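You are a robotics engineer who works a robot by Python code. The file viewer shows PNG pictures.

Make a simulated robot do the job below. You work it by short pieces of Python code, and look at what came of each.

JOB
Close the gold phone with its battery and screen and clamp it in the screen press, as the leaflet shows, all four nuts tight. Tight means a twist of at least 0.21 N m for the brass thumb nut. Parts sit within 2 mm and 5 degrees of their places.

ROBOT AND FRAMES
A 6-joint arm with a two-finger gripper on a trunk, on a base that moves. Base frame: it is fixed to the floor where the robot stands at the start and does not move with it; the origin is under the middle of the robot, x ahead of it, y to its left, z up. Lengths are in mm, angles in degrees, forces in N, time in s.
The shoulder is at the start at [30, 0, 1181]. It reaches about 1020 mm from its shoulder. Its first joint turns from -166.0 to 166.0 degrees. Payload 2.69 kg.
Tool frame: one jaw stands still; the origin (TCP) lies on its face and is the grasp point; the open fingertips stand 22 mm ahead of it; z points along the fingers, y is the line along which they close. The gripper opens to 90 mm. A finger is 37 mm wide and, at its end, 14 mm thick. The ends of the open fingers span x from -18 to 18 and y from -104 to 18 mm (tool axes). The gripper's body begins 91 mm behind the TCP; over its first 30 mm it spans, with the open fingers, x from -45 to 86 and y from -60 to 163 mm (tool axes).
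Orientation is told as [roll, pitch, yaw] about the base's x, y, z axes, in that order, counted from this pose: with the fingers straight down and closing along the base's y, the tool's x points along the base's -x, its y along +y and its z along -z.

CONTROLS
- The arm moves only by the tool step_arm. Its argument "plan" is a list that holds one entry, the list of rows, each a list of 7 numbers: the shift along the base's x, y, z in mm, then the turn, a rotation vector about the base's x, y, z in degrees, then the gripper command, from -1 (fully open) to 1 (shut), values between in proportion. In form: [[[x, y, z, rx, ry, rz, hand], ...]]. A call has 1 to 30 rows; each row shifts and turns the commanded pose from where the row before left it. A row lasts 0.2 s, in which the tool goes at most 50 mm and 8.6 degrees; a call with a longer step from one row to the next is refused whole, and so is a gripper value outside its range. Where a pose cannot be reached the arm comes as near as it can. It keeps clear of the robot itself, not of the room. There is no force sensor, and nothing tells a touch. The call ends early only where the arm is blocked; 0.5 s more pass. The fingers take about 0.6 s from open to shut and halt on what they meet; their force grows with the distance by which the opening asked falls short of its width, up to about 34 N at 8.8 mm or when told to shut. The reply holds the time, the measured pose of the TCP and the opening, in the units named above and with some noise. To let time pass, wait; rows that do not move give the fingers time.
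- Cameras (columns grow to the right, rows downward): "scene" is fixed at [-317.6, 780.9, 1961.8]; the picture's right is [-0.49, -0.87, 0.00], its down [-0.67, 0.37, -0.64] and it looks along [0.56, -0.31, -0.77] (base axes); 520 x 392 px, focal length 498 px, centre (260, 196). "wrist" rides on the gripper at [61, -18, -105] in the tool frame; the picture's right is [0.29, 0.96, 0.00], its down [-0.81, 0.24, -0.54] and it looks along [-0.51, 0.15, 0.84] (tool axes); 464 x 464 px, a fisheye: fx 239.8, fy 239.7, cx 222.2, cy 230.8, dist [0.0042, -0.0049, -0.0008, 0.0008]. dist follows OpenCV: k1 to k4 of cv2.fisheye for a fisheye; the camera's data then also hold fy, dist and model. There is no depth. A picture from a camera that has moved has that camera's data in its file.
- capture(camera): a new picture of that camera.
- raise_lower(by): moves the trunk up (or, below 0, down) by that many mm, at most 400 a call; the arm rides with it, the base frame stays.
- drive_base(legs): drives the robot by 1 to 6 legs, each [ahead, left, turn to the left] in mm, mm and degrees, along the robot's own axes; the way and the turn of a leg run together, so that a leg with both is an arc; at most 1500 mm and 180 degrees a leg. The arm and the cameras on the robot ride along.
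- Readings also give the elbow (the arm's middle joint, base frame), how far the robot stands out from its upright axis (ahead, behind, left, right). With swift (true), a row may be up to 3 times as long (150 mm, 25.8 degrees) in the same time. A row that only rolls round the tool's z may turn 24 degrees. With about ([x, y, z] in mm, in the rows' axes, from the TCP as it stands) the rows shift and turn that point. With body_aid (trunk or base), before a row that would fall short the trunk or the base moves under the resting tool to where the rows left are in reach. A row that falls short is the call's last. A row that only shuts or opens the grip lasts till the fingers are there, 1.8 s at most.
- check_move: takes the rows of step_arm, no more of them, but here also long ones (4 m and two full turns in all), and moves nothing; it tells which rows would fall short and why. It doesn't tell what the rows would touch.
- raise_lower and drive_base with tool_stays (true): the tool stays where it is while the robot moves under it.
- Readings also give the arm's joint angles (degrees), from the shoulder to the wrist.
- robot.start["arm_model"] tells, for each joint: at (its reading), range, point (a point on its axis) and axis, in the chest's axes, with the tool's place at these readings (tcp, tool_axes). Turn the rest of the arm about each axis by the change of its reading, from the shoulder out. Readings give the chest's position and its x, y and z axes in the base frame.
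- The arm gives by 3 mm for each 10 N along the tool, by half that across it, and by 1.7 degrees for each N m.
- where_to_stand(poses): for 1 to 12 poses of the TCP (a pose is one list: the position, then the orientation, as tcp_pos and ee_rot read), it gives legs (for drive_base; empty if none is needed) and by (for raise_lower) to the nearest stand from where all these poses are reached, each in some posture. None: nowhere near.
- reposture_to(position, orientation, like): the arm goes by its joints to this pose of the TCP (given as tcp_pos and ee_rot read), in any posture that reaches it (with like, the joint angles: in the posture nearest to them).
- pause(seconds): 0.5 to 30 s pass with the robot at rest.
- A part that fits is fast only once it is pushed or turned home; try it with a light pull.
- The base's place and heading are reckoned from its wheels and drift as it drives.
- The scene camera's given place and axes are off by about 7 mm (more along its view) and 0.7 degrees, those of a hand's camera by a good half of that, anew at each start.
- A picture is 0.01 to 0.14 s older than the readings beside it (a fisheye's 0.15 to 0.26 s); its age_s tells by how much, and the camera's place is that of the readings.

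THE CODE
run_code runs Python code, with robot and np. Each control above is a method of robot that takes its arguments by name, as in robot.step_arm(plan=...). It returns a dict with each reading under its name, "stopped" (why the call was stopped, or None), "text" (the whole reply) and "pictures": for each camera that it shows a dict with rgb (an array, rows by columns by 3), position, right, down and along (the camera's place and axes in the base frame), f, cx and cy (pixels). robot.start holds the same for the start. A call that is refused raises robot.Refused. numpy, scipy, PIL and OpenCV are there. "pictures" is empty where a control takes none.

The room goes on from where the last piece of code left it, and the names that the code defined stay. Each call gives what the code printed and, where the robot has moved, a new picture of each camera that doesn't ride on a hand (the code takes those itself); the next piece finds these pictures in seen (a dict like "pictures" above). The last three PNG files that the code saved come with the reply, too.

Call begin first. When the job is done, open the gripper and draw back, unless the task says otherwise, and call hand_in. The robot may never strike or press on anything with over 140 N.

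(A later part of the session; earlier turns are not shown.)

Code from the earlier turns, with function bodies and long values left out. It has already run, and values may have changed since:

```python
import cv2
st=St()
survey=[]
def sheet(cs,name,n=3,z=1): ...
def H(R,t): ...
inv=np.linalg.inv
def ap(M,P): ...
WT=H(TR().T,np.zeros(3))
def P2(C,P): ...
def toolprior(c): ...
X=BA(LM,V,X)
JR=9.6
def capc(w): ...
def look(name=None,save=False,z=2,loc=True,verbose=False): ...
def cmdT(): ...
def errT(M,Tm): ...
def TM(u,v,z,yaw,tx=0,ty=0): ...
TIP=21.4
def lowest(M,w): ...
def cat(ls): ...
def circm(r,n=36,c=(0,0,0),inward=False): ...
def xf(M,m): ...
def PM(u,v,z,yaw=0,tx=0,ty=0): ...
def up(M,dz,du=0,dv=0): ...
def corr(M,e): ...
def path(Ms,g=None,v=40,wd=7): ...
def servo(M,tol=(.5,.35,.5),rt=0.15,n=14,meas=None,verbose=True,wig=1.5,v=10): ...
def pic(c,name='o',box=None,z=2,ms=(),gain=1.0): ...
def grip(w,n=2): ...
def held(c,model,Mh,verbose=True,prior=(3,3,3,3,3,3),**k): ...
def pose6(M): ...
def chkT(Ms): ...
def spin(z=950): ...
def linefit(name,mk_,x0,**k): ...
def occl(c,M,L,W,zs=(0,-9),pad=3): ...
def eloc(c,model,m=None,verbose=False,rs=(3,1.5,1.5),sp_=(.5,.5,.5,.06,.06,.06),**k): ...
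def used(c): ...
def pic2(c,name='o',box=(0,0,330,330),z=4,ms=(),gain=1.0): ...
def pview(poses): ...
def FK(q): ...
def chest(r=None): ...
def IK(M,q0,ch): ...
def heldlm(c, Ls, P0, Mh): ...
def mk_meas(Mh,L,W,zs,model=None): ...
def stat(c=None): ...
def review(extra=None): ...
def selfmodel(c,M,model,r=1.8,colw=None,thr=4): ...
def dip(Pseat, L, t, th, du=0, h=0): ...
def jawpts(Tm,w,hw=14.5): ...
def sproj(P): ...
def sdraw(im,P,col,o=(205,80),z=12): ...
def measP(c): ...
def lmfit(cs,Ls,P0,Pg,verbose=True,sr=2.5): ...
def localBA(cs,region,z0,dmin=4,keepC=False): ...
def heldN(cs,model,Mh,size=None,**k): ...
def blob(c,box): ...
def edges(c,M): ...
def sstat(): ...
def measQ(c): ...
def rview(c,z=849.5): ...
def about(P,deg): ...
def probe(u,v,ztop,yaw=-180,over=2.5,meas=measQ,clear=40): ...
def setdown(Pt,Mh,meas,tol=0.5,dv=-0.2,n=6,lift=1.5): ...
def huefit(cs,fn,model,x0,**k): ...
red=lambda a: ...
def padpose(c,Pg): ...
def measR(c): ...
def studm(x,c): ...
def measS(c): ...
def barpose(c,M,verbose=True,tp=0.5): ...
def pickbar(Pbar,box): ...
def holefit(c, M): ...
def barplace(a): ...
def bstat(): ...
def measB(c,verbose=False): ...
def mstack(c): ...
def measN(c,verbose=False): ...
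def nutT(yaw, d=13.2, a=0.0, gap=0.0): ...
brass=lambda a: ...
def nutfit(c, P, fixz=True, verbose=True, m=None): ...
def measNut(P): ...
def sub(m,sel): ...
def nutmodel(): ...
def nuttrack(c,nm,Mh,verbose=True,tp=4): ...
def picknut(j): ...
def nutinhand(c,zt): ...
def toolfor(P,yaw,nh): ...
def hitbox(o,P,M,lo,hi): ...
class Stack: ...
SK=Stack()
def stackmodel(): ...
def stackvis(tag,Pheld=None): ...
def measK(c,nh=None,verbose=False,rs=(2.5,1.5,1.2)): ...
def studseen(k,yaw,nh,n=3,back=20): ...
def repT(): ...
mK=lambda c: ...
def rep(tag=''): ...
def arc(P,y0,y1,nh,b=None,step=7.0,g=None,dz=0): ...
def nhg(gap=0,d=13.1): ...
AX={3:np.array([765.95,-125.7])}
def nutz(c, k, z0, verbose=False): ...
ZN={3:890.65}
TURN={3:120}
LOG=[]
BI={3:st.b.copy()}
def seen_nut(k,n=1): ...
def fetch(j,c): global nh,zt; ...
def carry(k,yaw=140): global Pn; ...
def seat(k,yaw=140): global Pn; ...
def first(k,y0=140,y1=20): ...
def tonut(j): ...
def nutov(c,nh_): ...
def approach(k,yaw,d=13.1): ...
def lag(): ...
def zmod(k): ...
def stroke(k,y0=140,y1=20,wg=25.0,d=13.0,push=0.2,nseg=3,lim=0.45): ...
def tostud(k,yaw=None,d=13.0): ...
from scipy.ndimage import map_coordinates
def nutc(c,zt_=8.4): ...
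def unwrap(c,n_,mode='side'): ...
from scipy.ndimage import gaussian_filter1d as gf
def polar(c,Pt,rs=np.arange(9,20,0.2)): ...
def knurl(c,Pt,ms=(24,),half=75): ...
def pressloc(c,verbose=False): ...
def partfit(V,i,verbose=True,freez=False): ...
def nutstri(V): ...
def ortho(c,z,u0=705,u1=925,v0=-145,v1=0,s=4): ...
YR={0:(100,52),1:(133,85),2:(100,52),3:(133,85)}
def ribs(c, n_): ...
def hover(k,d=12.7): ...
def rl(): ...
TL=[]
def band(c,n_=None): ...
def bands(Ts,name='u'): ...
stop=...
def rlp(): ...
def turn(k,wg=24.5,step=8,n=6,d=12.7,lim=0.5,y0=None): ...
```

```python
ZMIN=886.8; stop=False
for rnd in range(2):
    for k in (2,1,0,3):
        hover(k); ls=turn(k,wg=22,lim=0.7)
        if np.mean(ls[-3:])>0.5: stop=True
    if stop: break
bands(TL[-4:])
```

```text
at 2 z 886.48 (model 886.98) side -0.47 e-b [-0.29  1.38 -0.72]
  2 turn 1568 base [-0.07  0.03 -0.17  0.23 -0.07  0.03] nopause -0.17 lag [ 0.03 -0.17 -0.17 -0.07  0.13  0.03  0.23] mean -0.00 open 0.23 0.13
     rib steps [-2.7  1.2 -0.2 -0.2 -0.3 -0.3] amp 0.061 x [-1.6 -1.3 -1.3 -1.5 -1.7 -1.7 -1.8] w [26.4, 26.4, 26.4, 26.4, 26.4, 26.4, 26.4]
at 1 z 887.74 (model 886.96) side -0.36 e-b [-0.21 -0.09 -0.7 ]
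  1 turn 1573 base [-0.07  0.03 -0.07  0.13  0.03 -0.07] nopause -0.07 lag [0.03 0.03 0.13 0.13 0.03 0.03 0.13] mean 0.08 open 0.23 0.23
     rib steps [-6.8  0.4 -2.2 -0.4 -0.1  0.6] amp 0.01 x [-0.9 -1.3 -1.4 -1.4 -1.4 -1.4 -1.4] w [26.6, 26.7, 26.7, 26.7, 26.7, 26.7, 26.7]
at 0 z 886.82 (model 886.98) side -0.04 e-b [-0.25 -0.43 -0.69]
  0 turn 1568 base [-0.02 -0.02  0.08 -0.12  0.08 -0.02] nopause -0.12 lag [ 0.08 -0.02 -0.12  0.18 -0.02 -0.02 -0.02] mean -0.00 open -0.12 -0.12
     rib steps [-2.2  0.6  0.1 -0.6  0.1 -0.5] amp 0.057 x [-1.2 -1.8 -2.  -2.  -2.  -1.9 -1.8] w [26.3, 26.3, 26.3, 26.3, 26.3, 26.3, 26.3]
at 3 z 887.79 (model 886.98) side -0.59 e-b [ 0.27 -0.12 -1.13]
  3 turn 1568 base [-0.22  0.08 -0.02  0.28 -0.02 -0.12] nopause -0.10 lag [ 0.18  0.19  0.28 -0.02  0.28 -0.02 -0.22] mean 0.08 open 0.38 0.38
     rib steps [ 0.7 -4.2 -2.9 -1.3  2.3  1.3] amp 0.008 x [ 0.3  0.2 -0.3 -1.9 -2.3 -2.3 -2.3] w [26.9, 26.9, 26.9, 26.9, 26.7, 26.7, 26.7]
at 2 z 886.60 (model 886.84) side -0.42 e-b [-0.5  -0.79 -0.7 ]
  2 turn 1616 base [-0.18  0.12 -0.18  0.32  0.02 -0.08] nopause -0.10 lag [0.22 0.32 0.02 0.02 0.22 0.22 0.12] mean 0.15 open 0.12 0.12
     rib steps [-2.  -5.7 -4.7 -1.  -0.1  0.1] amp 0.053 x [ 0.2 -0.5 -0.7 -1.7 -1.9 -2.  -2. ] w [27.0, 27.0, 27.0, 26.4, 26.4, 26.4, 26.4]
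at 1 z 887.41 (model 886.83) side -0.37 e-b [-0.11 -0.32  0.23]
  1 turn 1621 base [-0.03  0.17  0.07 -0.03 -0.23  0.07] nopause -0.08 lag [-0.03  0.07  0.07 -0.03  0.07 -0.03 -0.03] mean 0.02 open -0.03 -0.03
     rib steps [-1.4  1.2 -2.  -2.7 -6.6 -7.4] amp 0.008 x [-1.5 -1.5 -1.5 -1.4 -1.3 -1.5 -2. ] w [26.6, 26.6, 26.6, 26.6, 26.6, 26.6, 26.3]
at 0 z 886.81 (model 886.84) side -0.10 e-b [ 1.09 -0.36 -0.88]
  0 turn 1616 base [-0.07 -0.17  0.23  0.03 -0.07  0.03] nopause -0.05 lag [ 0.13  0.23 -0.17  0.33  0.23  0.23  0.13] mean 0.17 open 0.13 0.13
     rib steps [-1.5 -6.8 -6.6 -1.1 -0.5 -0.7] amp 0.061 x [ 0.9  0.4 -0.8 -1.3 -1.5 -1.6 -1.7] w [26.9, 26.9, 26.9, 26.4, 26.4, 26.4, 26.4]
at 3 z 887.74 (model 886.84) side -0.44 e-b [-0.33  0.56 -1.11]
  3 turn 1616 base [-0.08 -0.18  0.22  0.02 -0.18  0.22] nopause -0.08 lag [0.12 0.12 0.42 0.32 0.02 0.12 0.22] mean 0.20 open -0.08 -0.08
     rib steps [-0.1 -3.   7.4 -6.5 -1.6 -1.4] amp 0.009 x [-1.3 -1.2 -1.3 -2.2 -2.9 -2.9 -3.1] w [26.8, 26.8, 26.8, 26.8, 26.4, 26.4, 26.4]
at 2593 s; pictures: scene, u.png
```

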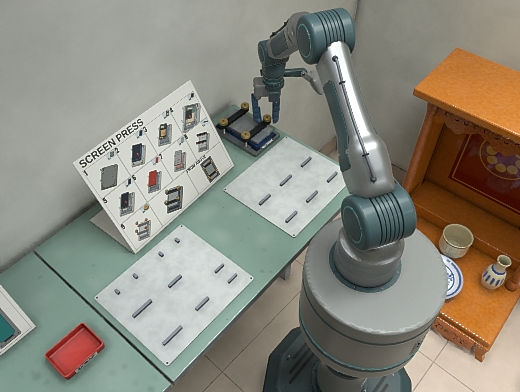

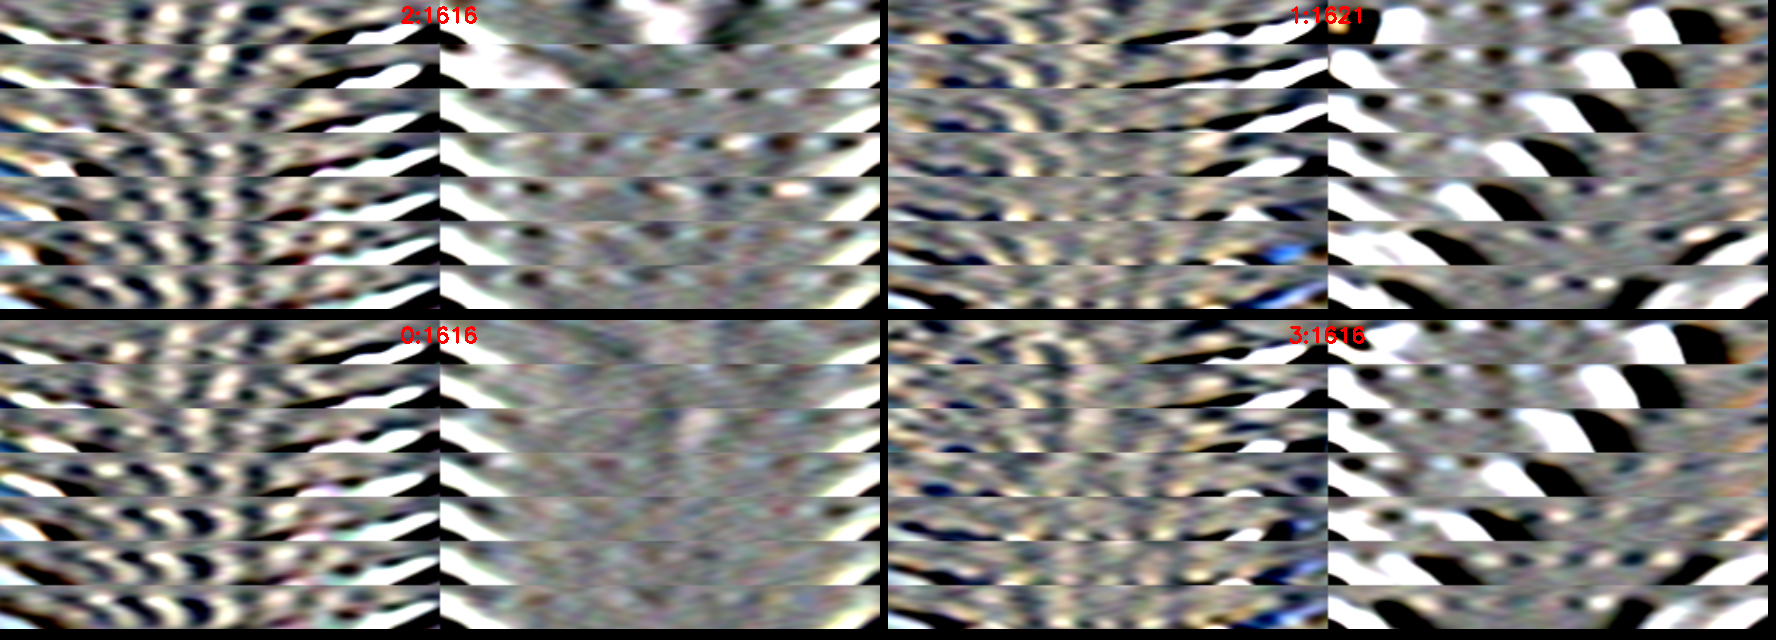

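```python
am=robot.start['arm_model']
print(type(am), list(am.keys()) if isinstance(am,dict) else am[-1])
try:
    J=am['joints'][-1]; tcp=np.array(am['tcp']); Ax=np.array(am['tool_axes']); print(J,Ax@(np.array(J['point'])-tcp),Ax@np.array(J['axis']),Ax.T@(np.array(J['point'])-tcp))
except Exception as e: print(e,am)
def cmdof(c): return WT@H(c['cmd'][1],c['cmd'][0])
print('early stroke ends (x in hand):')
for k in range(4):
    print(k,[(int(L[1]),float(nutc(L[-2])[0].round(1))) for L in LOG if L[0]==k and len(L)==7])
for t in TL:
    k=t[0]; E=np.array([errT(toolprior(c),cmdof(c))[:3] for c in t[5]])
    print(k,int(t[1]),'x start %.1f end %.1f'%(nutc(t[5][0])[0],nutc(t[5][-1])[0]),'lag %.2f'%np.mean(t[3][2:]))
```

```text
<class 'dict'> ['at', 'range', 'point', 'axis', 'slides', 'tcp', 'tool_axes']
'joints' {'at': [16.22, 10.61, 0.0, 115.14, 0.02, 54.18, -16.23], 'range': [[-164.0, 164.0], [-84.0, 118.0], [0.0, 0.0], [2.0, 147.0], [-164.0, 164.0], [-115.0, 115.0], [-172.0, 172.0]], 'point': [[27.8, 0.6, -172.4], [27.4, 0.6, 0.7], [48.6, -5.6, 120.4], [135.6, -30.9, 392.4], [251.2, -64.5, 354.7], [449.9, -122.3, 206.5], [450.1, -122.3, 136.5]], 'axis': [[0.0022, -0.0005, -1.0], [0.2794, 0.9602, 0.0001], [0.0, 0.0, 0.0], [0.2794, 0.9602, 0.0001], [0.7805, -0.227, -0.5824], [0.2796, 0.9601, 0.0004], [0.0034, -0.0006, -1.0]], 'slides': [False, False, False, False, False, False, False], 'tcp': [450.7, -122.4, -31.5], 'tool_axes': [[-1.0, 0.0, -0.0034], [0.0, 1.0, -0.0006], [0.0034, -0.0006, -1.0]]}
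early stroke ends (x in hand):
0 [(400, -0.7), (480, -0.5), (560, -0.3), (640, -1.5), (720, -0.6), (800, -1.6), (880, -1.3), (960, -1.6), (1040, -0.9), (1120, -1.8), (1200, -1.8), (1280, -2.2)]
1 [(660, 0.8), (770, 0.1), (880, 0.2), (965, 0.9), (1045, -1.4), (1125, -0.7), (1205, -1.7), (1285, -1.4)]
2 [(720, 0.5), (840, -0.5), (960, -0.6), (1040, -0.9), (1120, -1.9), (1200, -0.8), (1280, -1.4)]
3 [(720, -0.7), (840, -1.4), (960, -1.1), (1040, -1.6), (1120, -0.4), (1200, -1.4), (1280, -1.1)]
2 1328 x start -1.6 end -1.6 lag 0.21
1 1333 x start -1.6 end -1.6 lag 0.16
0 1328 x start -2.5 end -2.5 lag -0.11
3 1328 x start -0.3 end -0.6 lag 0.05
2 1376 x start -0.8 end -0.2 lag -0.07
1 1381 x start -2.0 end -2.5 lag 0.10
0 1376 x start -1.7 end -1.6 lag 0.03
3 1376 x start -0.8 end -1.3 lag 0.02
2 1424 x start 1.1 end 0.9 lag 0.42
1 1429 x start -1.0 end -1.0 lag 0.18
0 1424 x start -1.1 end -1.2 lag 0.26
3 1424 x start -0.3 end -0.7 lag 0.32
2 1472 x start -0.5 end -1.7 lag 0.23
1 1477 x start -1.9 end -2.4 lag 0.11
0 1472 x start -0.5 end -1.4 lag 0.29
3 1472 x start -0.5 end -0.4 lag 0.23
2 1520 x start -1.2 end -1.8 lag 0.07
1 1525 x start -1.6 end -1.8 lag 0.29
0 1520 x start -1.1 end -1.0 lag 0.18
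3 1520 x start -2.0 end -2.3 lag -0.05
2 1568 x start -1.6 end -1.8 lag 0.03
1 1573 x start -0.9 end -1.4 lag 0.09
0 1568 x start -1.2 end -1.8 lag 0.00
3 1568 x start 0.3 end -2.3 lag 0.06
2 1616 x start 0.2 end -2.0 lag 0.12
1 1621 x start -1.5 end -2.0 lag 0.01
0 1616 x start 0.9 end -1.7 lag 0.15
3 1616 x start -1.3 end -3.1 lag 0.22
at 2593 s; pictures: none, as the robot has not moved
```

```python
YR={0:(95,55),1:(125,85),2:(95,55),3:(125,85)}
def pose2(k,yaw,gap,d,a,dz=0): return corr(PM(AX[k][0],AX[k][1],ZN[k]+dz)@nutT(yaw,d,a,gap-0.4),-BI[k])
def turn2(k,wg=21,step=5,n=8,d=13.3,a=4,lim=0.42):
    y0=YR[k][0]; ys=y0-step*np.arange(n+1); M=lambda y,g: pose2(k,y,g,d,a)
    def sample(g):
        c=look(loc=False); e=errT(toolprior(c),cmdT()); R=cmdT()[:3,:3]; z0=ap(inv(nutT(0,d,a,g-0.4)),np.zeros(3))[2]
        n_=nutinhand(c,z0); return c,n_,np.r_[rl(),R.T@e[:3],n_[0]]
    path([M(y0,3)],v=3); F=[]
    for y in ys[1:]: path([M(y,3)],wd=8.5); F.append(sample(3)[2])
    path([M(y,3) for y in ys[::-1][1:]]+[M(y0+3,3),M(y0,3)],wd=8.5); F=np.array(F); B=F.mean(0)
    path([M(y0,0)],v=3); grip(wg,4)
    c,n_,s=sample(0); ph=[ribs(c,n_)]; S=[s-B]; cs=[c]
    tq=lambda s: s[...,0]/1.7+0.0134*6.7*(0.35*s[...,1]-0.65*s[...,4])
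    for y in ys[1:]:
        path([M(y,0)],wd=8.5); c,n_,s=sample(0); ph.append(ribs(c,n_)); S.append(s-B); cs.append(c)
        if len(S)>3 and tq(np.array(S[-3:])).mean()>lim: break
    grip(35,3); so=sample(0)[2]-B
    path([M(y,3)],v=3); TURN[k]+=y0-y
    path([M(yy,3) for yy in np.linspace(y,y0,6)[1:]],wd=8.5)
    S=np.array(S); ph=np.array(ph); dp=(np.diff(ph[:,0])+7.5)%15-7.5
    print(' ',k,'turn %d'%TURN[k],'free sd',F.std(0),'free x %.1f'%B[4],'w',[c['w'] for c in cs])
    print('    lag',S[:,0],'\n    dx(read)',S[:,1].round(1),'dx(nut)',(-S[:,4]).round(1),'dy,dz',S[1:,2:4].mean(0).round(1),'\n    T',tq(S),'ribs',dp.round(1),'open',so)
    TL.append((k,TURN[k],wg,S,dp,cs)); return tq(S)
def bands(Ts,name='u'):
    cols=[]
    for t in Ts:
        n_=np.median([nutc(c,7.2) for c in t[5]],0)
        im=cv2.resize(np.vstack([band(c,nutc(c,7.2)) for c in t[5]]),None,fx=2,fy=1.5); im=np.pad(im,((0,10),(0,8),(0,0))); cv2.putText(im,'%d:%d'%t[:2],(400,22),0,0.7,(255,0,0),2); cols.append(im)
    h=max(len(x) for x in cols); cols=[np.pad(x,((0,h-len(x)),(0,0),(0,0))) for x in cols]
    sheet(cols,name,2)
ZMIN=887.0
for k in range(4): chkT([pose2(k,y,0,13.3,4) for y in YR[k]])
for k in (2,1):
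    hover(k); turn2(k)
bands(TL[-2:]); sheet([pic(t[5][-1],None,(90,100,290,290),3,gain=1.3) for t in TL[-2:]],'p',2)
```

```text
at 2 z 886.37 (model 886.71) side -0.56 e-b [-0.47  0.13 -0.04]
  2 turn 1656 free sd [0.11 0.6  0.67 0.61 0.31] free x -1.0 w [26.8, 26.8, 26.4, 26.4, 26.9, 26.9, 27.6, 26.7, 26.7]
    lag [-0.01 -0.01  0.09  0.19  0.29 -0.01  0.09  0.09 -0.11] 
    dx(read) [ 1.4  1.1  1.6  0.1 -0.7 -0.4 -0.7 -0.8 -1.5] dx(nut) [-0.4 -1.1 -0.7 -1.1 -1.1 -0.7 -0.4 -1.  -1.3] dy,dz [0.1 0.2] 
    T [ 0.02 -0.03  0.06  0.05  0.09 -0.06  0.   -0.03 -0.19] ribs [-4.1 -4.5 -2.8 -4.2 -4.9 -5.  -4.8 -5.1] open [-0.21 -1.68  1.14 -0.44  1.87]
at 1 z 887.72 (model 886.70) side -0.42 e-b [ 1.25  0.02 -0.4 ]
  1 turn 1661 free sd [0.13 0.82 0.6  0.65 0.57] free x -0.9 w [26.7, 26.7, 26.5, 26.5, 26.5, 26.5, 26.5, 26.5, 26.5]
    lag [ 0.14  0.14  0.14  0.24  0.34 -0.06  0.24  0.44  0.14] 
    dx(read) [ 1.2  1.3  0.2  0.2 -0.1  0.2 -0.  -0.3 -0.8] dx(nut) [-0.3 -0.2 -0.3 -0.2 -0.2 -0.1 -0.   0.2  0.2] dy,dz [-0.4  0.5] 
    T [ 0.1   0.11  0.07  0.13  0.18 -0.04  0.14  0.26  0.07] ribs [-6.  -4.8 -0.8 -1.7 -0.5 -3.   2.3 -0. ] open [ 0.14  1.33  0.03  0.12 -1.78]
at 2661 s; pictures: scene, u.png, p.png
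```

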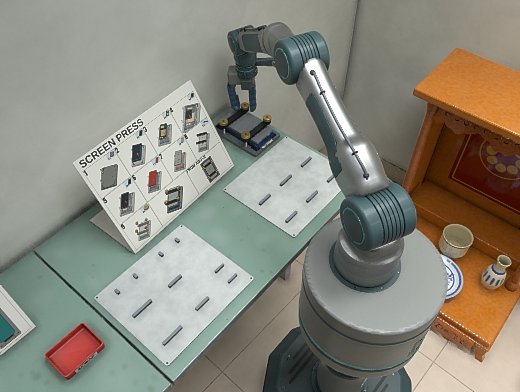

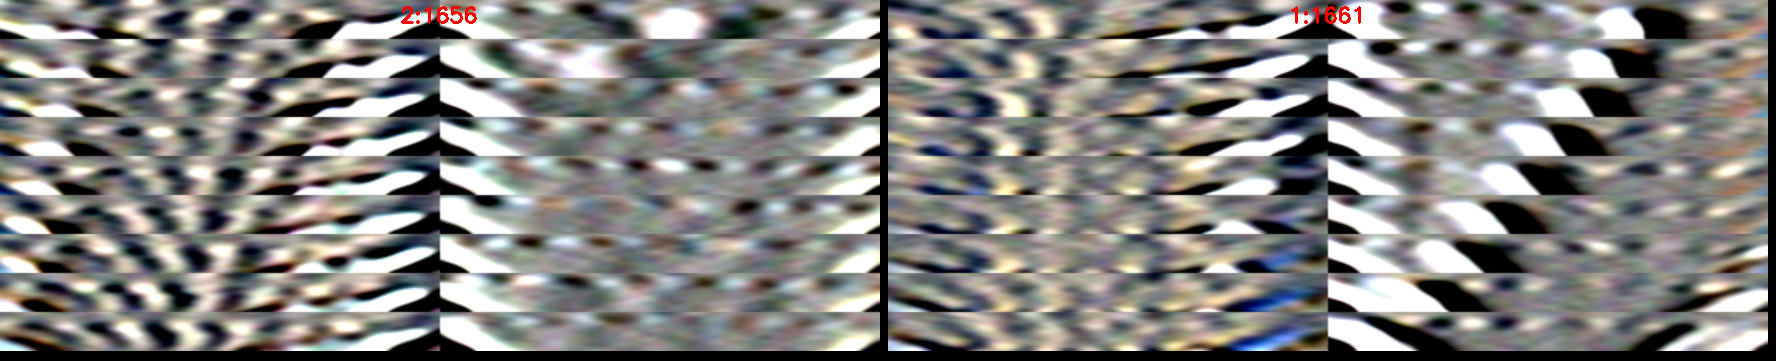

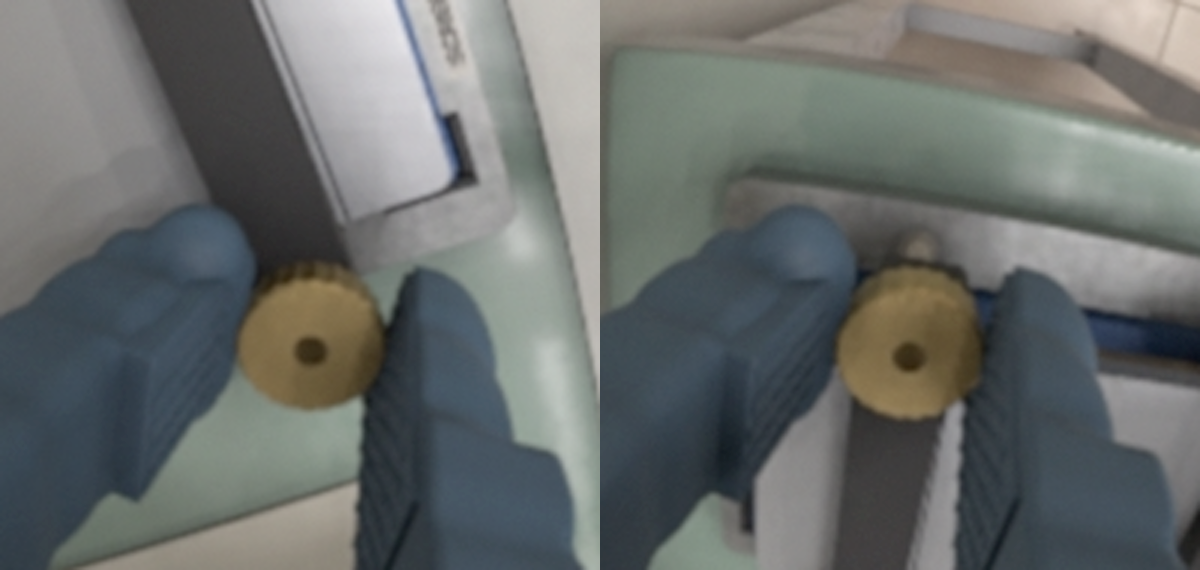

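```python
k=1; ZN[1]=887.3
M=lambda g,dz=0: pose2(1,97,g,14.5,0,dz)
path([pose2(1,110,3,13.3,4),pose2(1,97,3,13.3,0)],wd=8); path([M(3)],v=3)
def zs():
    c=look(loc=False); Tp=toolprior(c); n_=nutinhand(c,6); return c,Tp[2,3],errT(Tp,cmdT())[2],n_
z0=[]
for g in (2,3,1.5,0):
    path([M(g)],v=3); z0.append(zs()[2])
b0=np.mean(z0); print('free',np.array(z0))
grip(25,4); c,za,e,n_=zs(); print('w',c['w'],'tip',za-TIP,e-b0,n_)
FR=[]
for dz in np.arange(-1.5,-10.6,-1.5):
    path([M(0,dz)],v=1.5); c,z,e,n_=zs(); FR.append((dz,z-za,e-b0)); print('cmd',dz,'moved %.2f'%(z-za),'give %.2f'%(e-b0),'tip %.1f'%(z-TIP),'w',c['w'],n_[:2])
    if z-TIP<868.0: break
cF=c
path([up(cmdT(),max(0,e-b0))],v=2); grip(35,3); path([up(M(3),z-za)],v=3); path([M(3,2)],v=3)
pic(cF,'a',(90,100,290,290),3,gain=1.3);
```

```text
free [-10.99 -10.99 -11.64 -10.87]
w 27.1 tip 871.7485120225564 0.6495557367467484 [ -0.51 -13.45   6.  ]
cmd -1.5 moved 0.00 give 2.15 tip 871.8 w 27.1 [ -0.5  -13.48]
cmd -3.0 moved -0.17 give 3.48 tip 871.6 w 27.1 [ -0.52 -13.54]
cmd -4.5 moved -0.68 give 4.47 tip 871.1 w 27.1 [ -0.82 -13.48]
cmd -6.0 moved -2.97 give 3.68 tip 868.8 w 27.1 [ -2.   -13.41]
cmd -7.5 moved -3.80 give 4.35 tip 867.9 w 27.1 [ -2.77 -13.37]
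at 2676 s; pictures: scene, a.png
```

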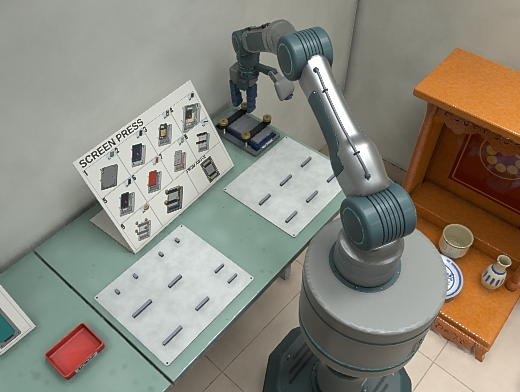

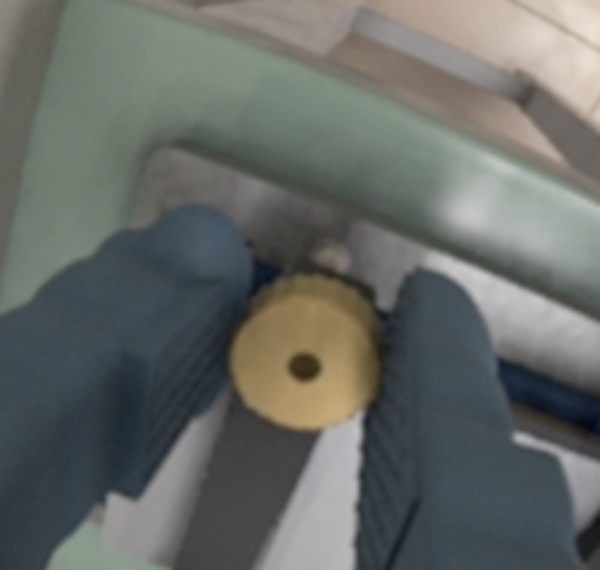

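```python
def yawpic(c):
    c=dict(c); m,tag=stackmodel(); c['C']=toolprior(c)@X
    o=c['C'][:3,3]; d=o-m[0]; face=(d*m[2]).sum(1)/np.linalg.norm(d,axis=1)
    keep=(face<0.05)|(tag==1)|((tag==0)&(face>0.15)); m=sub(m,keep); tag=tag[keep]; ok=stackvis(tag)(c,m[0],None)
    Tp=toolprior(c); eloc(c,sub(m,ok),None,False,rs=(2.5,1.5,1.2),sp_=(.7,.7,.7,.06,.06,2),sil=1)
    return errT(c['T'],cmdof(c))[5],errT(Tp,cmdof(c))[5]
SK.plate=up(about([813.5,-73.2,0],0.4),0,-0.1,-0.4)@SK.plate
for t in TL[-2:]:
    i0=[i for i,s in enumerate(survey) if s is t[5][0]][0]
    Fp=np.array([yawpic(c) for c in survey[i0-8:i0]]); G=np.array([yawpic(c) for c in t[5][1:]])
    print(t[0],'free pic',Fp[:,0],'read',Fp[:,1]); print('  grip pic',G[:,0],'read',G[:,1]); print('  diff',(G-Fp[:len(G)]).mean(0))
print(BI)
print(st.last['text'])
```

```text
2 free pic [0.47 0.26 0.1  0.43 0.32 0.16 0.72 0.37] read [0.46 0.58 0.4  0.64 0.6  0.32 0.76 0.53]
  grip pic [0.64 0.56 0.52 0.54 0.48 0.56 0.6  0.28] read [0.58 0.6  0.72 0.78 0.55 0.65 0.61 0.44]
  diff [0.17 0.08]
1 free pic [0.26 0.37 0.27 0.34 0.43 0.29 0.14 0.34] read [0.37 0.44 0.33 0.51 0.67 0.44 0.33 0.55]
  grip pic [0.59 0.59 0.7  0.7  0.44 0.81 0.77 0.59] read [0.6  0.61 0.71 0.78 0.48 0.78 0.93 0.64]
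  diff [0.34 0.24]
{3: array([ 3.58,  1.02, -9.32,  0.07, -0.29,  0.35]), 2: array([ 3.49,  0.44, -9.31,  0.01, -0.29,  0.35]), 1: array([ 3.77,  0.28, -9.42,  0.01, -0.04,  0.31]), 0: array([ 3.77, -0.24, -9.17, -0.04, -0.12,  0.37])}
time_s: 2676.1
tcp_pos: [835.5, 183.4, 893.9]
ee_rot: [0.2, 0.2, 118.1]
width: 35.2
joint angles: [25.1, 57.3, 0.0, 64.2, -0.2, 58.4, -122.3]
elbow: [493.6, 207.8, 1296.0]
joints allow a turn about the tool's z of: [290.0, -50.0]
trunk travel left (down, up): [-180.0, 360.0]
robot x, y, heading: [99.8, 230.9, 20.9]
stands out: [732.0, 270.0, 270.0, 384.0]
chest position: [106.1, 228.2, 1112.3]
chest axes: [[0.9357, 0.3529, -0.0037], [-0.3529, 0.9357, 0.0015], [0.004, -0.0001, 1.0]]
at 2676 s; pictures: none, as the robot has not moved
```

```python
def static(k,y0,wg=20,step=0.6,n=10,d=15.0,a=0):
    ys=y0-step*np.arange(n+1); M=lambda y,g: pose2(k,y,g,d,a)
    def sample(g):
        c=look(loc=False); e=errT(toolprior(c),cmdT()); R=cmdT()[:3,:3]; z0=ap(inv(nutT(0,d,a,g-0.4)),np.zeros(3))[2]
        n_=nutinhand(c,z0); return c,n_,np.r_[rl(),R.T@e[:3],n_[0]]
    path([M(y0+3,3),M(y0,3)],v=3); F=[]
    for y in ys[1:]: path([M(y,3)]); F.append(sample(3)[2])
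    path([M(y0+3,3),M(y0,3)],wd=8.5); F=np.array(F); B=F.mean(0)
    path([M(y0,0)],v=3); grip(wg,4)
    c,n_,s=sample(0); ph=[ribs(c,n_)]; S=[s-B]; cs=[c]
    for y in ys[1:]:
        path([M(y,0)]); c,n_,s=sample(0); ph.append(ribs(c,n_)); S.append(s-B); cs.append(c)
    grip(35,3); so=sample(0)[2]-B; path([M(y,3)],v=3)
    S=np.array(S); ph=np.array(ph); dp=(ph[:,0]-ph[0,0]+7.5)%15-7.5
    print(' ',k,'free',F[:,0]-B[0],'w',[c['w'] for c in cs])
    print('    lag',S[:,0],'\n    dx(read)',S[:,1].round(1),'dx(nut)',(-S[:,4]).round(1),'dy,dz',S[1:,2:4].mean(0).round(1),'\n    ribs',dp.round(1),'open',so)
    TL.append((k,TURN[k],wg,S,dp,cs)); return S
S=static(1,105)
```

```text
1 free [ 0.26 -0.04 -0.04  0.06 -0.14 -0.04  0.06 -0.14 -0.04  0.06] w [26.7, 26.7, 26.7, 26.7, 26.7, 26.7, 26.7, 26.7, 26.7, 26.7, 26.7]
    lag [ 0.06  0.16 -0.04 -0.04  0.26 -0.14  0.26  0.06  0.56  0.26  0.16] 
    dx(read) [ 0.8  0.9 -0.2 -1.4 -0.6 -0.8 -0.7  0.1 -0.4 -0.4 -0.3] dx(nut) [0.4 0.4 0.4 0.4 0.4 0.4 0.4 0.4 0.4 0.5 0.4] dy,dz [-0.7  0.8] 
    ribs [ 0.  -0.6 -1.  -0.7 -0.8 -0.1 -0.5 -1.8 -1.2 -2.3 -3.8] open [-0.14 -0.19  0.76  0.42 -1.38]
at 2701 s; pictures: scene
```

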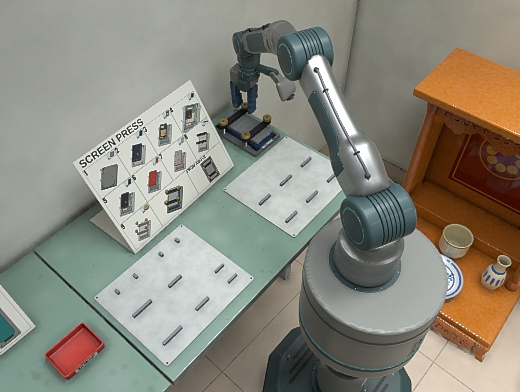

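```python
w=45; cc=capc(w); print(cc)
path([up(cmdT(),35)],v=10); grip(w,3)
R=TM(0,0,0,90)[:3,:3]; print(R)
# capsule end (tool -x side points to +v); centre of that end ball
def lev(gap,dz=0):
    pb=np.array([AX[3][0],AX[3][1]-13.5-JR-gap,882.5+dz]); return corr(H(R,pb-R@np.array([-14,*cc])),-BI[3])
print(pose6(corr(lev(5),BI[3])),lowest(corr(lev(5),BI[3]),w))
chkT([lev(8,40),lev(8)])
path([lev(8,45)],v=25); c=look(loc=False); e=errT(toolprior(c),cmdT()); print(e-BI[3])
path([lev(8,12)],v=8); c=look(loc=False); print(errT(toolprior(c),cmdT())-BI[3])
pic(c,'a',None,2,[xf(c['T'],circm(JR,24,(-14,*cc))),xf(c['T'],circm(JR,24,(14,*cc)))],gain=1.3);
```

```text
[-54.6    6.78]
[[-0. -1.  0.]
 [-1.  0.  0.]
 [ 0.  0. -1.]]
[ 711.35 -167.8   889.28  180.      0.    -90.  ] (np.float64(867.8849280350156), np.float64(872.9))
[-1.76  1.93  0.41 -0.18  0.12  0.14]
[-1.94 -0.9  -1.89 -0.23  0.12  0.18]
at 2708 s; pictures: scene, a.png
```

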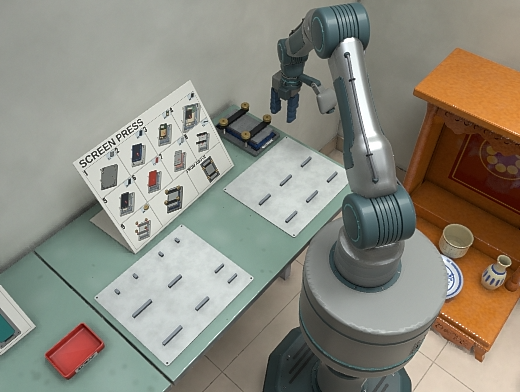

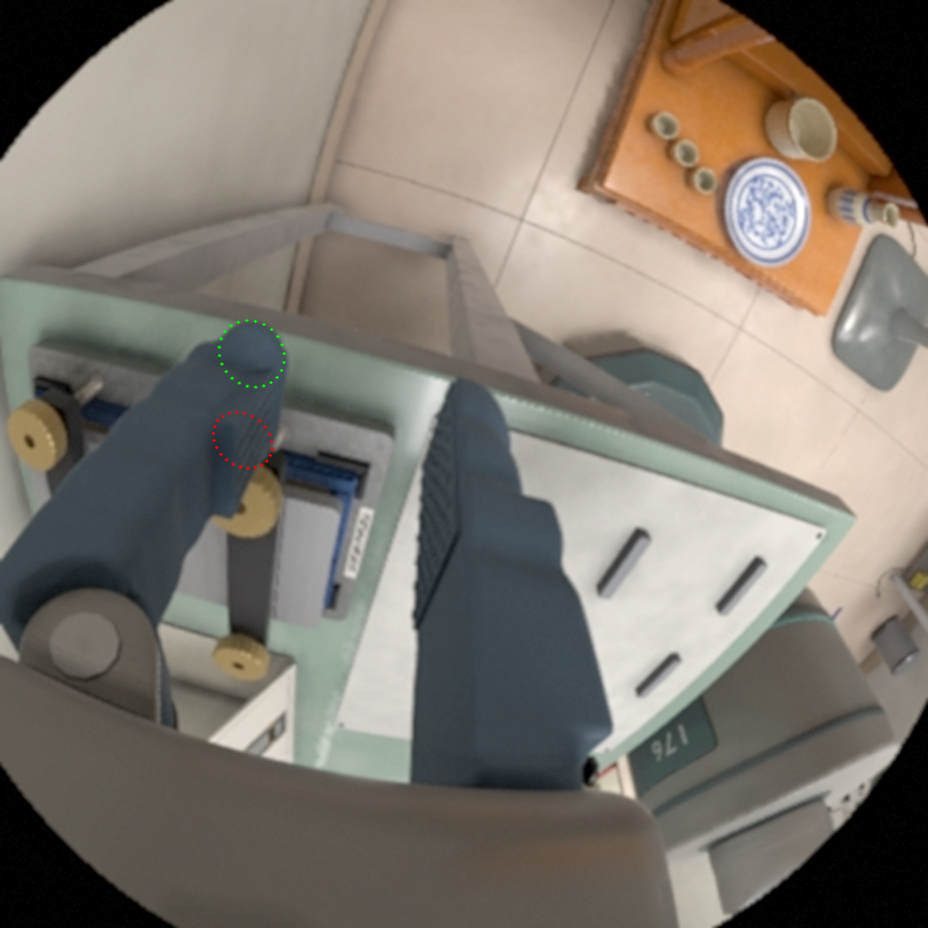

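```python
db=np.array([-1.8,0.3,-0.7,0,0,0])
lv=lambda g,dz=0: corr(lev(g,dz),-db)
path([lv(8)],v=5); E=[]
for g in np.arange(7,-9.1,-1.0):
    path([lv(g)],v=2); c=look(loc=False); e=errT(toolprior(c),cmdT())-BI[3]-db; er=errT(repT(),cmdT()); E.append(np.r_[g,e,er[5]]); 
    print(g,e,'yaw read %.2f'%er[5],'v %.2f'%toolprior(c)[1,3])
    if len(E)>4 and np.mean([x[2] for x in E[-2:]])-np.mean([x[2] for x in E[:4]])<-2.4: break
path([lv(8)],v=3); c2=look(loc=False); print('off',errT(toolprior(c2),cmdT())-BI[3]-db)
path([lv(8,45)],v=10)
pic(c,'a',(0,100,260,360),3,gain=1.3);
```

```text
7.0 [-0.83 -0.41 -1.02 -0.21  0.11  0.18] yaw read 0.55 v -170.21
6.0 [-1.12 -0.77 -1.52 -0.21  0.11  0.19] yaw read 0.55 v -169.57
5.0 [-1.59 -1.64 -1.55 -0.19  0.08  0.2 ] yaw read 0.55 v -169.44
4.0 [-0.52 -1.1  -1.7  -0.19  0.13  0.12] yaw read 0.55 v -167.90
3.0 [-0.64 -1.31 -1.3  -0.19  0.13  0.12] yaw read 0.55 v -167.11
2.0 [-0.97 -1.1  -1.14 -0.19  0.14  0.18] yaw read 0.55 v -165.90
1.0 [-0.95 -1.63 -0.79 -0.19  0.14  0.18] yaw read 0.55 v -165.43
0.0 [-0.87 -1.16 -0.65 -0.13  0.08  0.15] yaw read 0.55 v -163.96
-1.0 [-1.14 -1.   -0.13 -0.18  0.14  0.15] yaw read 0.55 v -162.80
-2.0 [-0.25 -0.38 -0.55 -0.18  0.06  0.18] yaw read 0.55 v -161.18
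-3.0 [-0.19 -1.4  -0.45 -0.18  0.06  0.18] yaw read 0.55 v -161.20
-4.0 [ 0.08 -2.16 -1.37 -0.26  0.11  0.13] yaw read 0.55 v -160.96
-5.0 [-0.42 -2.11 -1.77 -0.26  0.1   0.13] yaw read 0.55 v -159.91
-6.0 [ 0.15 -0.99 -0.52 -0.21  0.1   0.13] yaw read 0.55 v -157.79
-7.0 [ 0.17 -1.08 -0.32 -0.21  0.1   0.13] yaw read 0.55 v -156.88
-8.0 [-0.75 -2.37 -1.82 -0.21  0.12  0.16] yaw read 0.55 v -157.17
-9.0 [ 0.07 -3.14 -0.68 -0.34  0.26 -0.15] yaw read 0.15 v -156.94
off [ 0.76  0.3  -1.45 -0.2   0.14  0.1 ]
at 2729 s; pictures: scene, a.png
```

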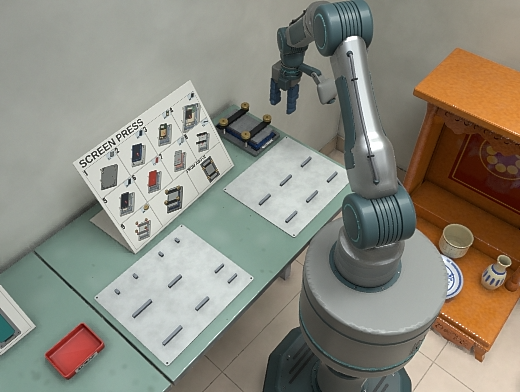

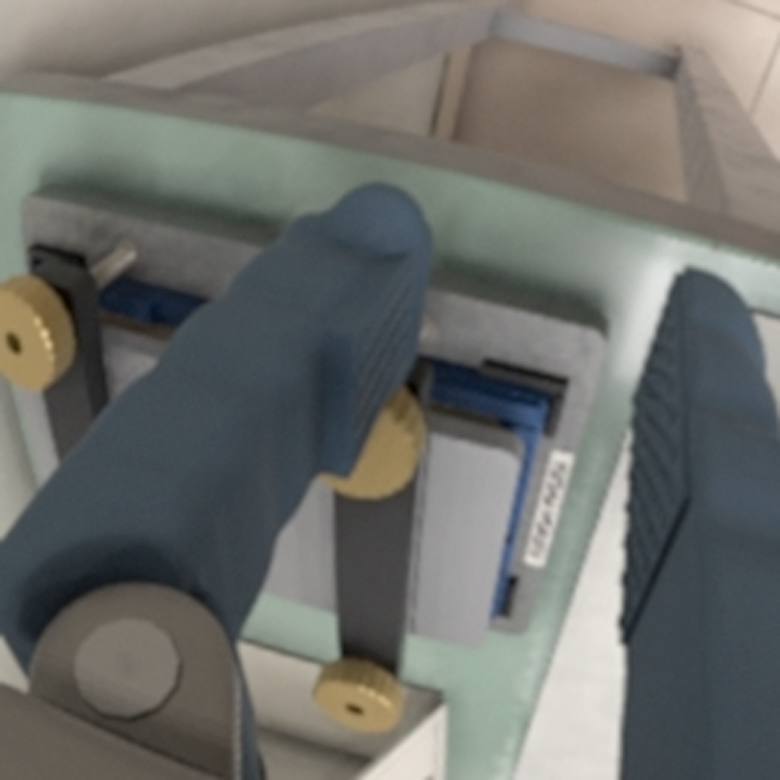

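```python
path([lv(8)],v=8); path([lv(-3)],v=4)
for g in [-4,-5,-6,-7,-8,-9,-10,-11,-10,-9,-8,-7,-6,-5]:
    path([lv(g)],v=2); c=look(loc=False); e=errT(toolprior(c),cmdT())-BI[3]-db; er=errT(repT(),cmdT())
    Tp=toolprior(c); c2=dict(c)
    print(g,e,'yaw read %.2f'%er[5],'v %.2f'%Tp[1,3])
path([lv(8)],v=3); path([lv(8,45)],v=10)
```

```text
-4 [-0.78  0.2  -1.21 -0.24  0.09  0.11] yaw read 0.45 v -158.60
-5 [-0.46 -0.92 -0.71 -0.24  0.09  0.11] yaw read 0.45 v -158.72
-6 [-0.65  0.14 -0.65 -0.25  0.11  0.15] yaw read 0.45 v -156.66
-7 [-1.4  -2.02 -0.21 -0.24  0.11  0.09] yaw read 0.45 v -157.82
-8 [-0.36 -2.21  0.25 -0.23  0.02 -0.12] yaw read 0.25 v -157.01
-9 [-0.73 -2.63 -0.36 -0.32 -0.05 -0.44] yaw read -0.05 v -156.43
-10 [-0.61 -3.51 -0.33 -0.39 -0.04 -0.61] yaw read -0.25 v -156.31
-11 [-0.28 -3.8   0.11 -0.52  0.04 -0.81] yaw read -0.45 v -155.60
-10 [-0.23 -3.01  0.18 -0.44  0.01 -0.65] yaw read -0.25 v -155.81
-9 [-0.09 -2.05 -0.3  -0.28  0.03 -0.34] yaw read 0.05 v -155.85
-8 [-0.35 -1.07 -0.22 -0.3  -0.02 -0.15] yaw read 0.25 v -155.87
-7 [-0.7  -0.25 -0.99 -0.25 -0.07 -0.11] yaw read 0.25 v -156.05
-6 [-0.18 -0.17 -1.21 -0.19  0.18  0.06] yaw read 0.45 v -156.97
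-5 [ 0.43 -0.36 -1.75 -0.24  0.15  0.13] yaw read 0.45 v -158.16
at 2748 s; pictures: scene
```

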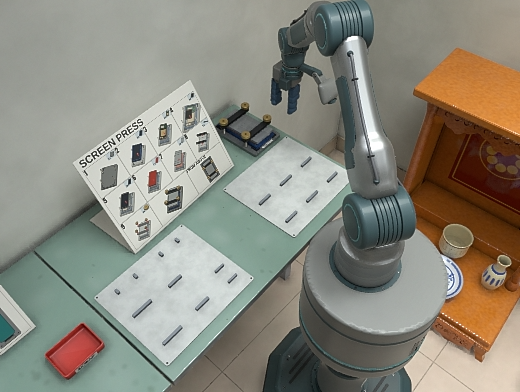

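```python
def ribz(c,n_):
    th=np.radians(np.arange(-180,180,0.5)); out=[]
    def demod(Pp,w):
        uv=P2(c['C'],ap(c['C']@inv(X),Pp.reshape(-1,3))).reshape(*Pp.shape[:2],2)
        I=np.stack([map_coordinates(c['rgb'][...,i].astype(float),[uv[...,1],uv[...,0]],order=3) for i in range(3)],-1)
        R=gf(I,3,axis=1,mode='wrap')-gf(I,9,axis=1,mode='wrap'); big=gf(np.abs(gf(I,12,axis=1,order=1,mode='wrap')).mean((0,2)),6,mode='wrap')
        ww=w/(1+(big/0.35)**4); return (np.clip(R,-6,6)*(ww*np.exp(1j*24*th))[None,:,None]).sum(1).ravel()/w.sum()
    hs=np.arange(-1,11.5,0.75)
    a=demod(np.stack(np.broadcast_arrays(n_[0]+13.5*np.cos(th)[None],n_[1]+13.5*np.sin(th)[None],n_[2]+hs[:,None]),-1),np.exp(-(np.degrees(th)/25)**2))
    rs=np.arange(12.6,14.7,0.4)
    b=demod(np.stack(np.broadcast_arrays(n_[0]+rs[:,None]*np.cos(th)[None],n_[1]+rs[:,None]*np.sin(th)[None],n_[2]+0*rs[:,None]),-1),np.exp(-((180-np.abs(np.degrees(th)))/35)**2))
    return np.r_[a,b]
def slips(cs,zt_):
    Z=[ribz(c,nutinhand(c,zt_)) for c in cs]; o=[];q=[]
    for a,b in zip(Z[:-1],Z[1:]):
        s=(b*a.conj()).sum(); o.append(-np.degrees(np.angle(s))/24); q.append(abs(s)/np.linalg.norm(a)/np.linalg.norm(b))
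    return np.array(o),np.array(q)
for t in TL[-11:]:
    o,q=slips(t[5],7.5); print(t[0],int(t[1]),o.round(1),'q',q.mean().round(2),'sum %.0f'%o.sum())
def firm(k,wg=21,step=5,n=8,d=14.0,a=2):
    y0=YR[k][0]; ys=y0-step*np.arange(n+1); M=lambda y,g: pose2(k,y,g,d,a); z0=ap(inv(nutT(0,d,a,-0.4)),np.zeros(3))[2]
    path([M(y0,3)],v=3); path([M(y0,0)],v=3); grip(wg,4); cs=[look(loc=False)]; ls=[rl()]
    for y in ys[1:]: path([M(y,0)],wd=8.5); cs.append(look(loc=False)); ls.append(rl())
    grip(35,3); l=[rlp()]; path([M(y,3)],v=3)
    for yy in np.linspace(y,y0,6)[1:]: path([M(yy,3)],wd=8.5); l.append(rlp())
    o,q=slips(cs,z0); TURN[k]+=max(0,y0-y-o.sum())
    print('  ',k,'slip',o.round(1),'sum %.0f of %.0f'%(o.sum(),y0-y),'q',q.mean().round(2),'w',[c['w'] for c in cs],'\n      lag',np.array(ls)-np.mean(l),'x',np.array([nutinhand(c,z0)[0] for c in cs]).round(1))
    TL.append((k,TURN[k],wg,ls,o,cs)); return o
YR={0:(95,55),1:(125,85),2:(95,55),3:(125,85)}
```

```text
2 1568 [ 3.6 -0.2  0.4  0.3  0.4 -0.1] q 0.92 sum 4
1 1573 [4.9 0.4 0.5 0.7 0.1 0.4] q 0.88 sum 7
0 1568 [ 2.9  0.2  0.2  0.4 -0.   0.3] q 0.92 sum 4
3 1568 [ 0.4  1.9 -6.6  7.1  0.4  0.7] q 0.88 sum 4
2 1616 [ 2.9  7.2  5.2  0.9 -0.  -0.1] q 0.91 sum 16
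1 1621 [ 0.7  0.3  0.6  1.8 -6.7  6.9] q 0.87 sum 3
0 1616 [1.9 7.2 6.9 1.2 0.3 0.5] q 0.95 sum 18
3 1616 [ 1.8  0.6  5.3 -7.2  3.5  1.1] q 0.85 sum 5
2 1656 [4.4 5.2 2.6 4.3 5.1 5.1 4.8 4.7] q 0.92 sum 36
1 1661 [5.1 4.8 1.5 0.8 0.4 0.2 0.9 0.1] q 0.84 sum 14
1 1661 [ 0.1  0.1 -0.2  0.3 -0.4  0.5  0.5 -0.1  0.1  0.6] q 0.93 sum 1
at 2748 s; pictures: none, as the robot has not moved
```

```python
TURN={0:1600.,1:1630.,2:1600.,3:1590.}
ZMIN=886.9
for k in (3,0,2,1):
    hover(k); firm(k)
```

```text
at 3 z 887.26 (model 886.78) side -0.34 e-b [-0.71 -1.56 -0.45]
   3 slip [ 5.   2.9  1.1  1.4  0.5  1.  -0.2 -0.5] sum 11 of 40 q 0.85 w [27.1, 26.6, 26.6, 26.6, 26.6, 26.6, 26.6, 26.6, 26.6] 
      lag [ 0.08 -0.02  0.08  0.08  0.08  0.18 -0.02  0.08  0.08] x [-0.8 -0.5 -1.  -0.9 -0.7 -0.6 -0.5 -0.5 -0.5]
at 0 z 886.89 (model 886.76) side 0.18 e-b [-0.24  0.12 -1.64]
   0 slip [ 4.4  4.7  2.8 -0.1  0.2 -0.2  0.7 -0. ] sum 12 of 40 q 0.96 w [26.8, 26.8, 26.3, 26.3, 26.3, 26.3, 26.3, 26.3, 26.3] 
      lag [-0.17 -0.17 -0.17  0.03  0.03  0.43  0.13  0.13  0.13] x [-0.7 -1.  -0.8 -0.3 -0.3 -0.3 -0.3 -0.4 -0.4]
at 2 z 886.13 (model 886.76) side -0.25 e-b [-0.7   0.18 -1.64]
   2 slip [4.4 4.7 4.5 4.7 4.7 5.3 4.8 5.4] sum 38 of 40 q 0.91 w [27.0, 27.0, 26.5, 26.5, 26.3, 26.7, 26.7, 26.7, 26.4] 
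      lag [-0.02  0.18 -0.02  0.28  0.38  0.28  0.18  0.48  0.08] x [-0.8 -1.2 -1.1 -0.3  0.1 -0.3 -0.3 -0.5 -0.6]
at 1 z 887.50 (model 886.67) side -0.35 e-b [-0.81 -0.54 -0.23]
   1 slip [4.6 5.  3.6 0.2 0.5 2.4 6.4 4.1] sum 27 of 40 q 0.82 w [27.0, 27.0, 26.3, 26.3, 26.3, 26.3, 26.3, 26.8, 26.8] 
      lag [-0.03  0.37  0.47  0.17  0.57  0.27  0.67  0.17  0.57] x [-0.9 -0.3 -0.5  0.  -0.  -0.   0.2  0.6 -0.1]
at 2856 s; pictures: scene
```

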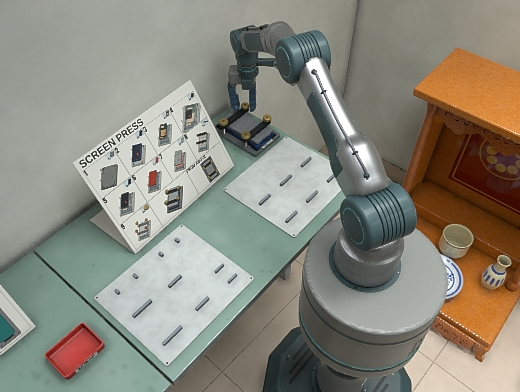

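```python
ZMIN=886.8
for rnd in range(2):
    for k in (3,0,2,1):
        hover(k); firm(k)
print(TURN)
```

```text
at 3 z 887.01 (model 886.70) side -0.44 e-b [-0.43  0.85 -0.09]
   3 slip [ 4.9  4.6  0.7  0.6  0.3  0.4 -0.2  0. ] sum 11 of 40 q 0.85 w [27.0, 26.3, 26.3, 26.3, 26.3, 26.3, 26.3, 26.3, 26.3] 
      lag [-0.08  0.02  0.12  0.22  0.02  0.22  0.02  0.22  0.32] x [ 0.4 -0.3 -0.3 -0.5 -0.5 -0.6 -0.6 -0.7 -0.8]
at 0 z 886.86 (model 886.68) side 0.16 e-b [-0.1  -0.03  0.12]
   0 slip [ 4.8  3.8 -0.2 -0.   0.1  0.4 -0.2 -0.2] sum 8 of 40 q 0.96 w [26.7, 26.3, 26.3, 26.3, 26.3, 26.3, 26.3, 26.3, 26.3] 
      lag [0.03 0.33 0.23 0.23 0.23 0.23 0.03 0.23 0.33] x [-1.8 -2.5 -2.7 -2.7 -2.7 -2.7 -2.7 -2.7 -2.7]
at 2 z 886.07 (model 886.75) side -0.17 e-b [ 0.35 -0.35 -0.15]
   2 slip [3.9 5.3 5.3 3.7 6.  4.4 5.  4.8] sum 38 of 40 q 0.9 w [26.9, 26.9, 26.9, 26.1, 26.4, 27.0, 27.0, 27.0, 27.0] 
      lag [0.07 0.37 0.27 0.37 0.77 0.27 0.37 0.47 0.37] x [-0.3  0.1  0.1 -0.8 -0.  -0.1  0.  -1.  -0.5]
at 1 z 887.55 (model 886.64) side -0.27 e-b [-1.03  0.29  0.13]
   1 slip [4.6 5.4 5.4 4.8 5.6 3.7 4.9 5.1] sum 39 of 40 q 0.83 w [26.5, 26.8, 26.8, 26.8, 26.2, 26.2, 26.6, 26.9, 26.9] 
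      lag [0.42 0.42 0.32 0.32 0.22 0.22 0.52 0.32 0.52] x [ 0.6  0.5  0.9  0.5 -0.5 -0.3  0.2  0.3  0.9]
at 3 z 887.26 (model 886.62) side -0.28 e-b [-0.16  0.1   0.72]
   3 slip [5.9 3.6 5.9 4.1 5.8 5.  5.6 3.8] sum 40 of 40 q 0.86 w [26.4, 26.4, 26.4, 26.8, 26.8, 26.8, 26.3, 26.3, 26.3] 
      lag [ 0.05  0.05  0.35  0.35  0.45 -0.15  0.05 -0.15  0.25] x [ 1.3  0.2  0.7  1.1  0.5 -0.3 -0.2 -0.7  0.3]
at 0 z 886.74 (model 886.59) side 0.11 e-b [ 0.26 -0.32  0.49]
   0 slip [4.4 4.2 1.1 0.1 3.8 5.  4.8 5.1] sum 28 of 40 q 0.95 w [26.8, 26.4, 26.4, 26.4, 26.4, 26.8, 26.8, 26.8, 26.8] 
      lag [-0.13  0.07  0.27  0.07  0.17  0.17  0.47  0.37 -0.03] x [-2.2 -1.7 -2.3 -2.5 -2.6 -1.8 -1.6 -2.3 -2. ]
at 2 z 885.97 (model 886.75) side -0.18 e-b [-0.61 -0.72 -0.06]
   2 slip [4.  4.7 5.  5.  4.9 5.5 4.6 5.4] sum 39 of 40 q 0.94 w [26.9, 26.9, 26.1, 26.1, 26.5, 27.0, 27.0, 27.0, 26.5] 
      lag [0.03 0.33 0.23 0.33 0.23 0.63 0.23 0.23 0.13] x [-0.4 -0.3  0.2 -0.9 -1.3 -1.2 -2.  -1.2 -1.5]
at 1 z 887.58 (model 886.63) side -0.27 e-b [-0.34  0.84 -0.14]
   1 slip [5.2 5.4 6.2 5.5 4.7 4.7 4.5 5.9] sum 42 of 40 q 0.85 w [26.4, 26.7, 26.7, 26.7, 26.4, 26.4, 26.4, 26.7, 26.7] 
      lag [0.1 0.5 0.4 0.1 0.  0.3 0.5 0.4 0.2] x [ 0.2  0.3  0.   0.2 -0.7 -1.2 -0.8 -0.3  0.3]
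{0: np.float64(1670.6307870079208), 1: np.float64(1643.6555960020532), 2: np.float64(1604.1357685946343), 3: np.float64(1647.5267096811879)}
at 3069 s; pictures: scene
```

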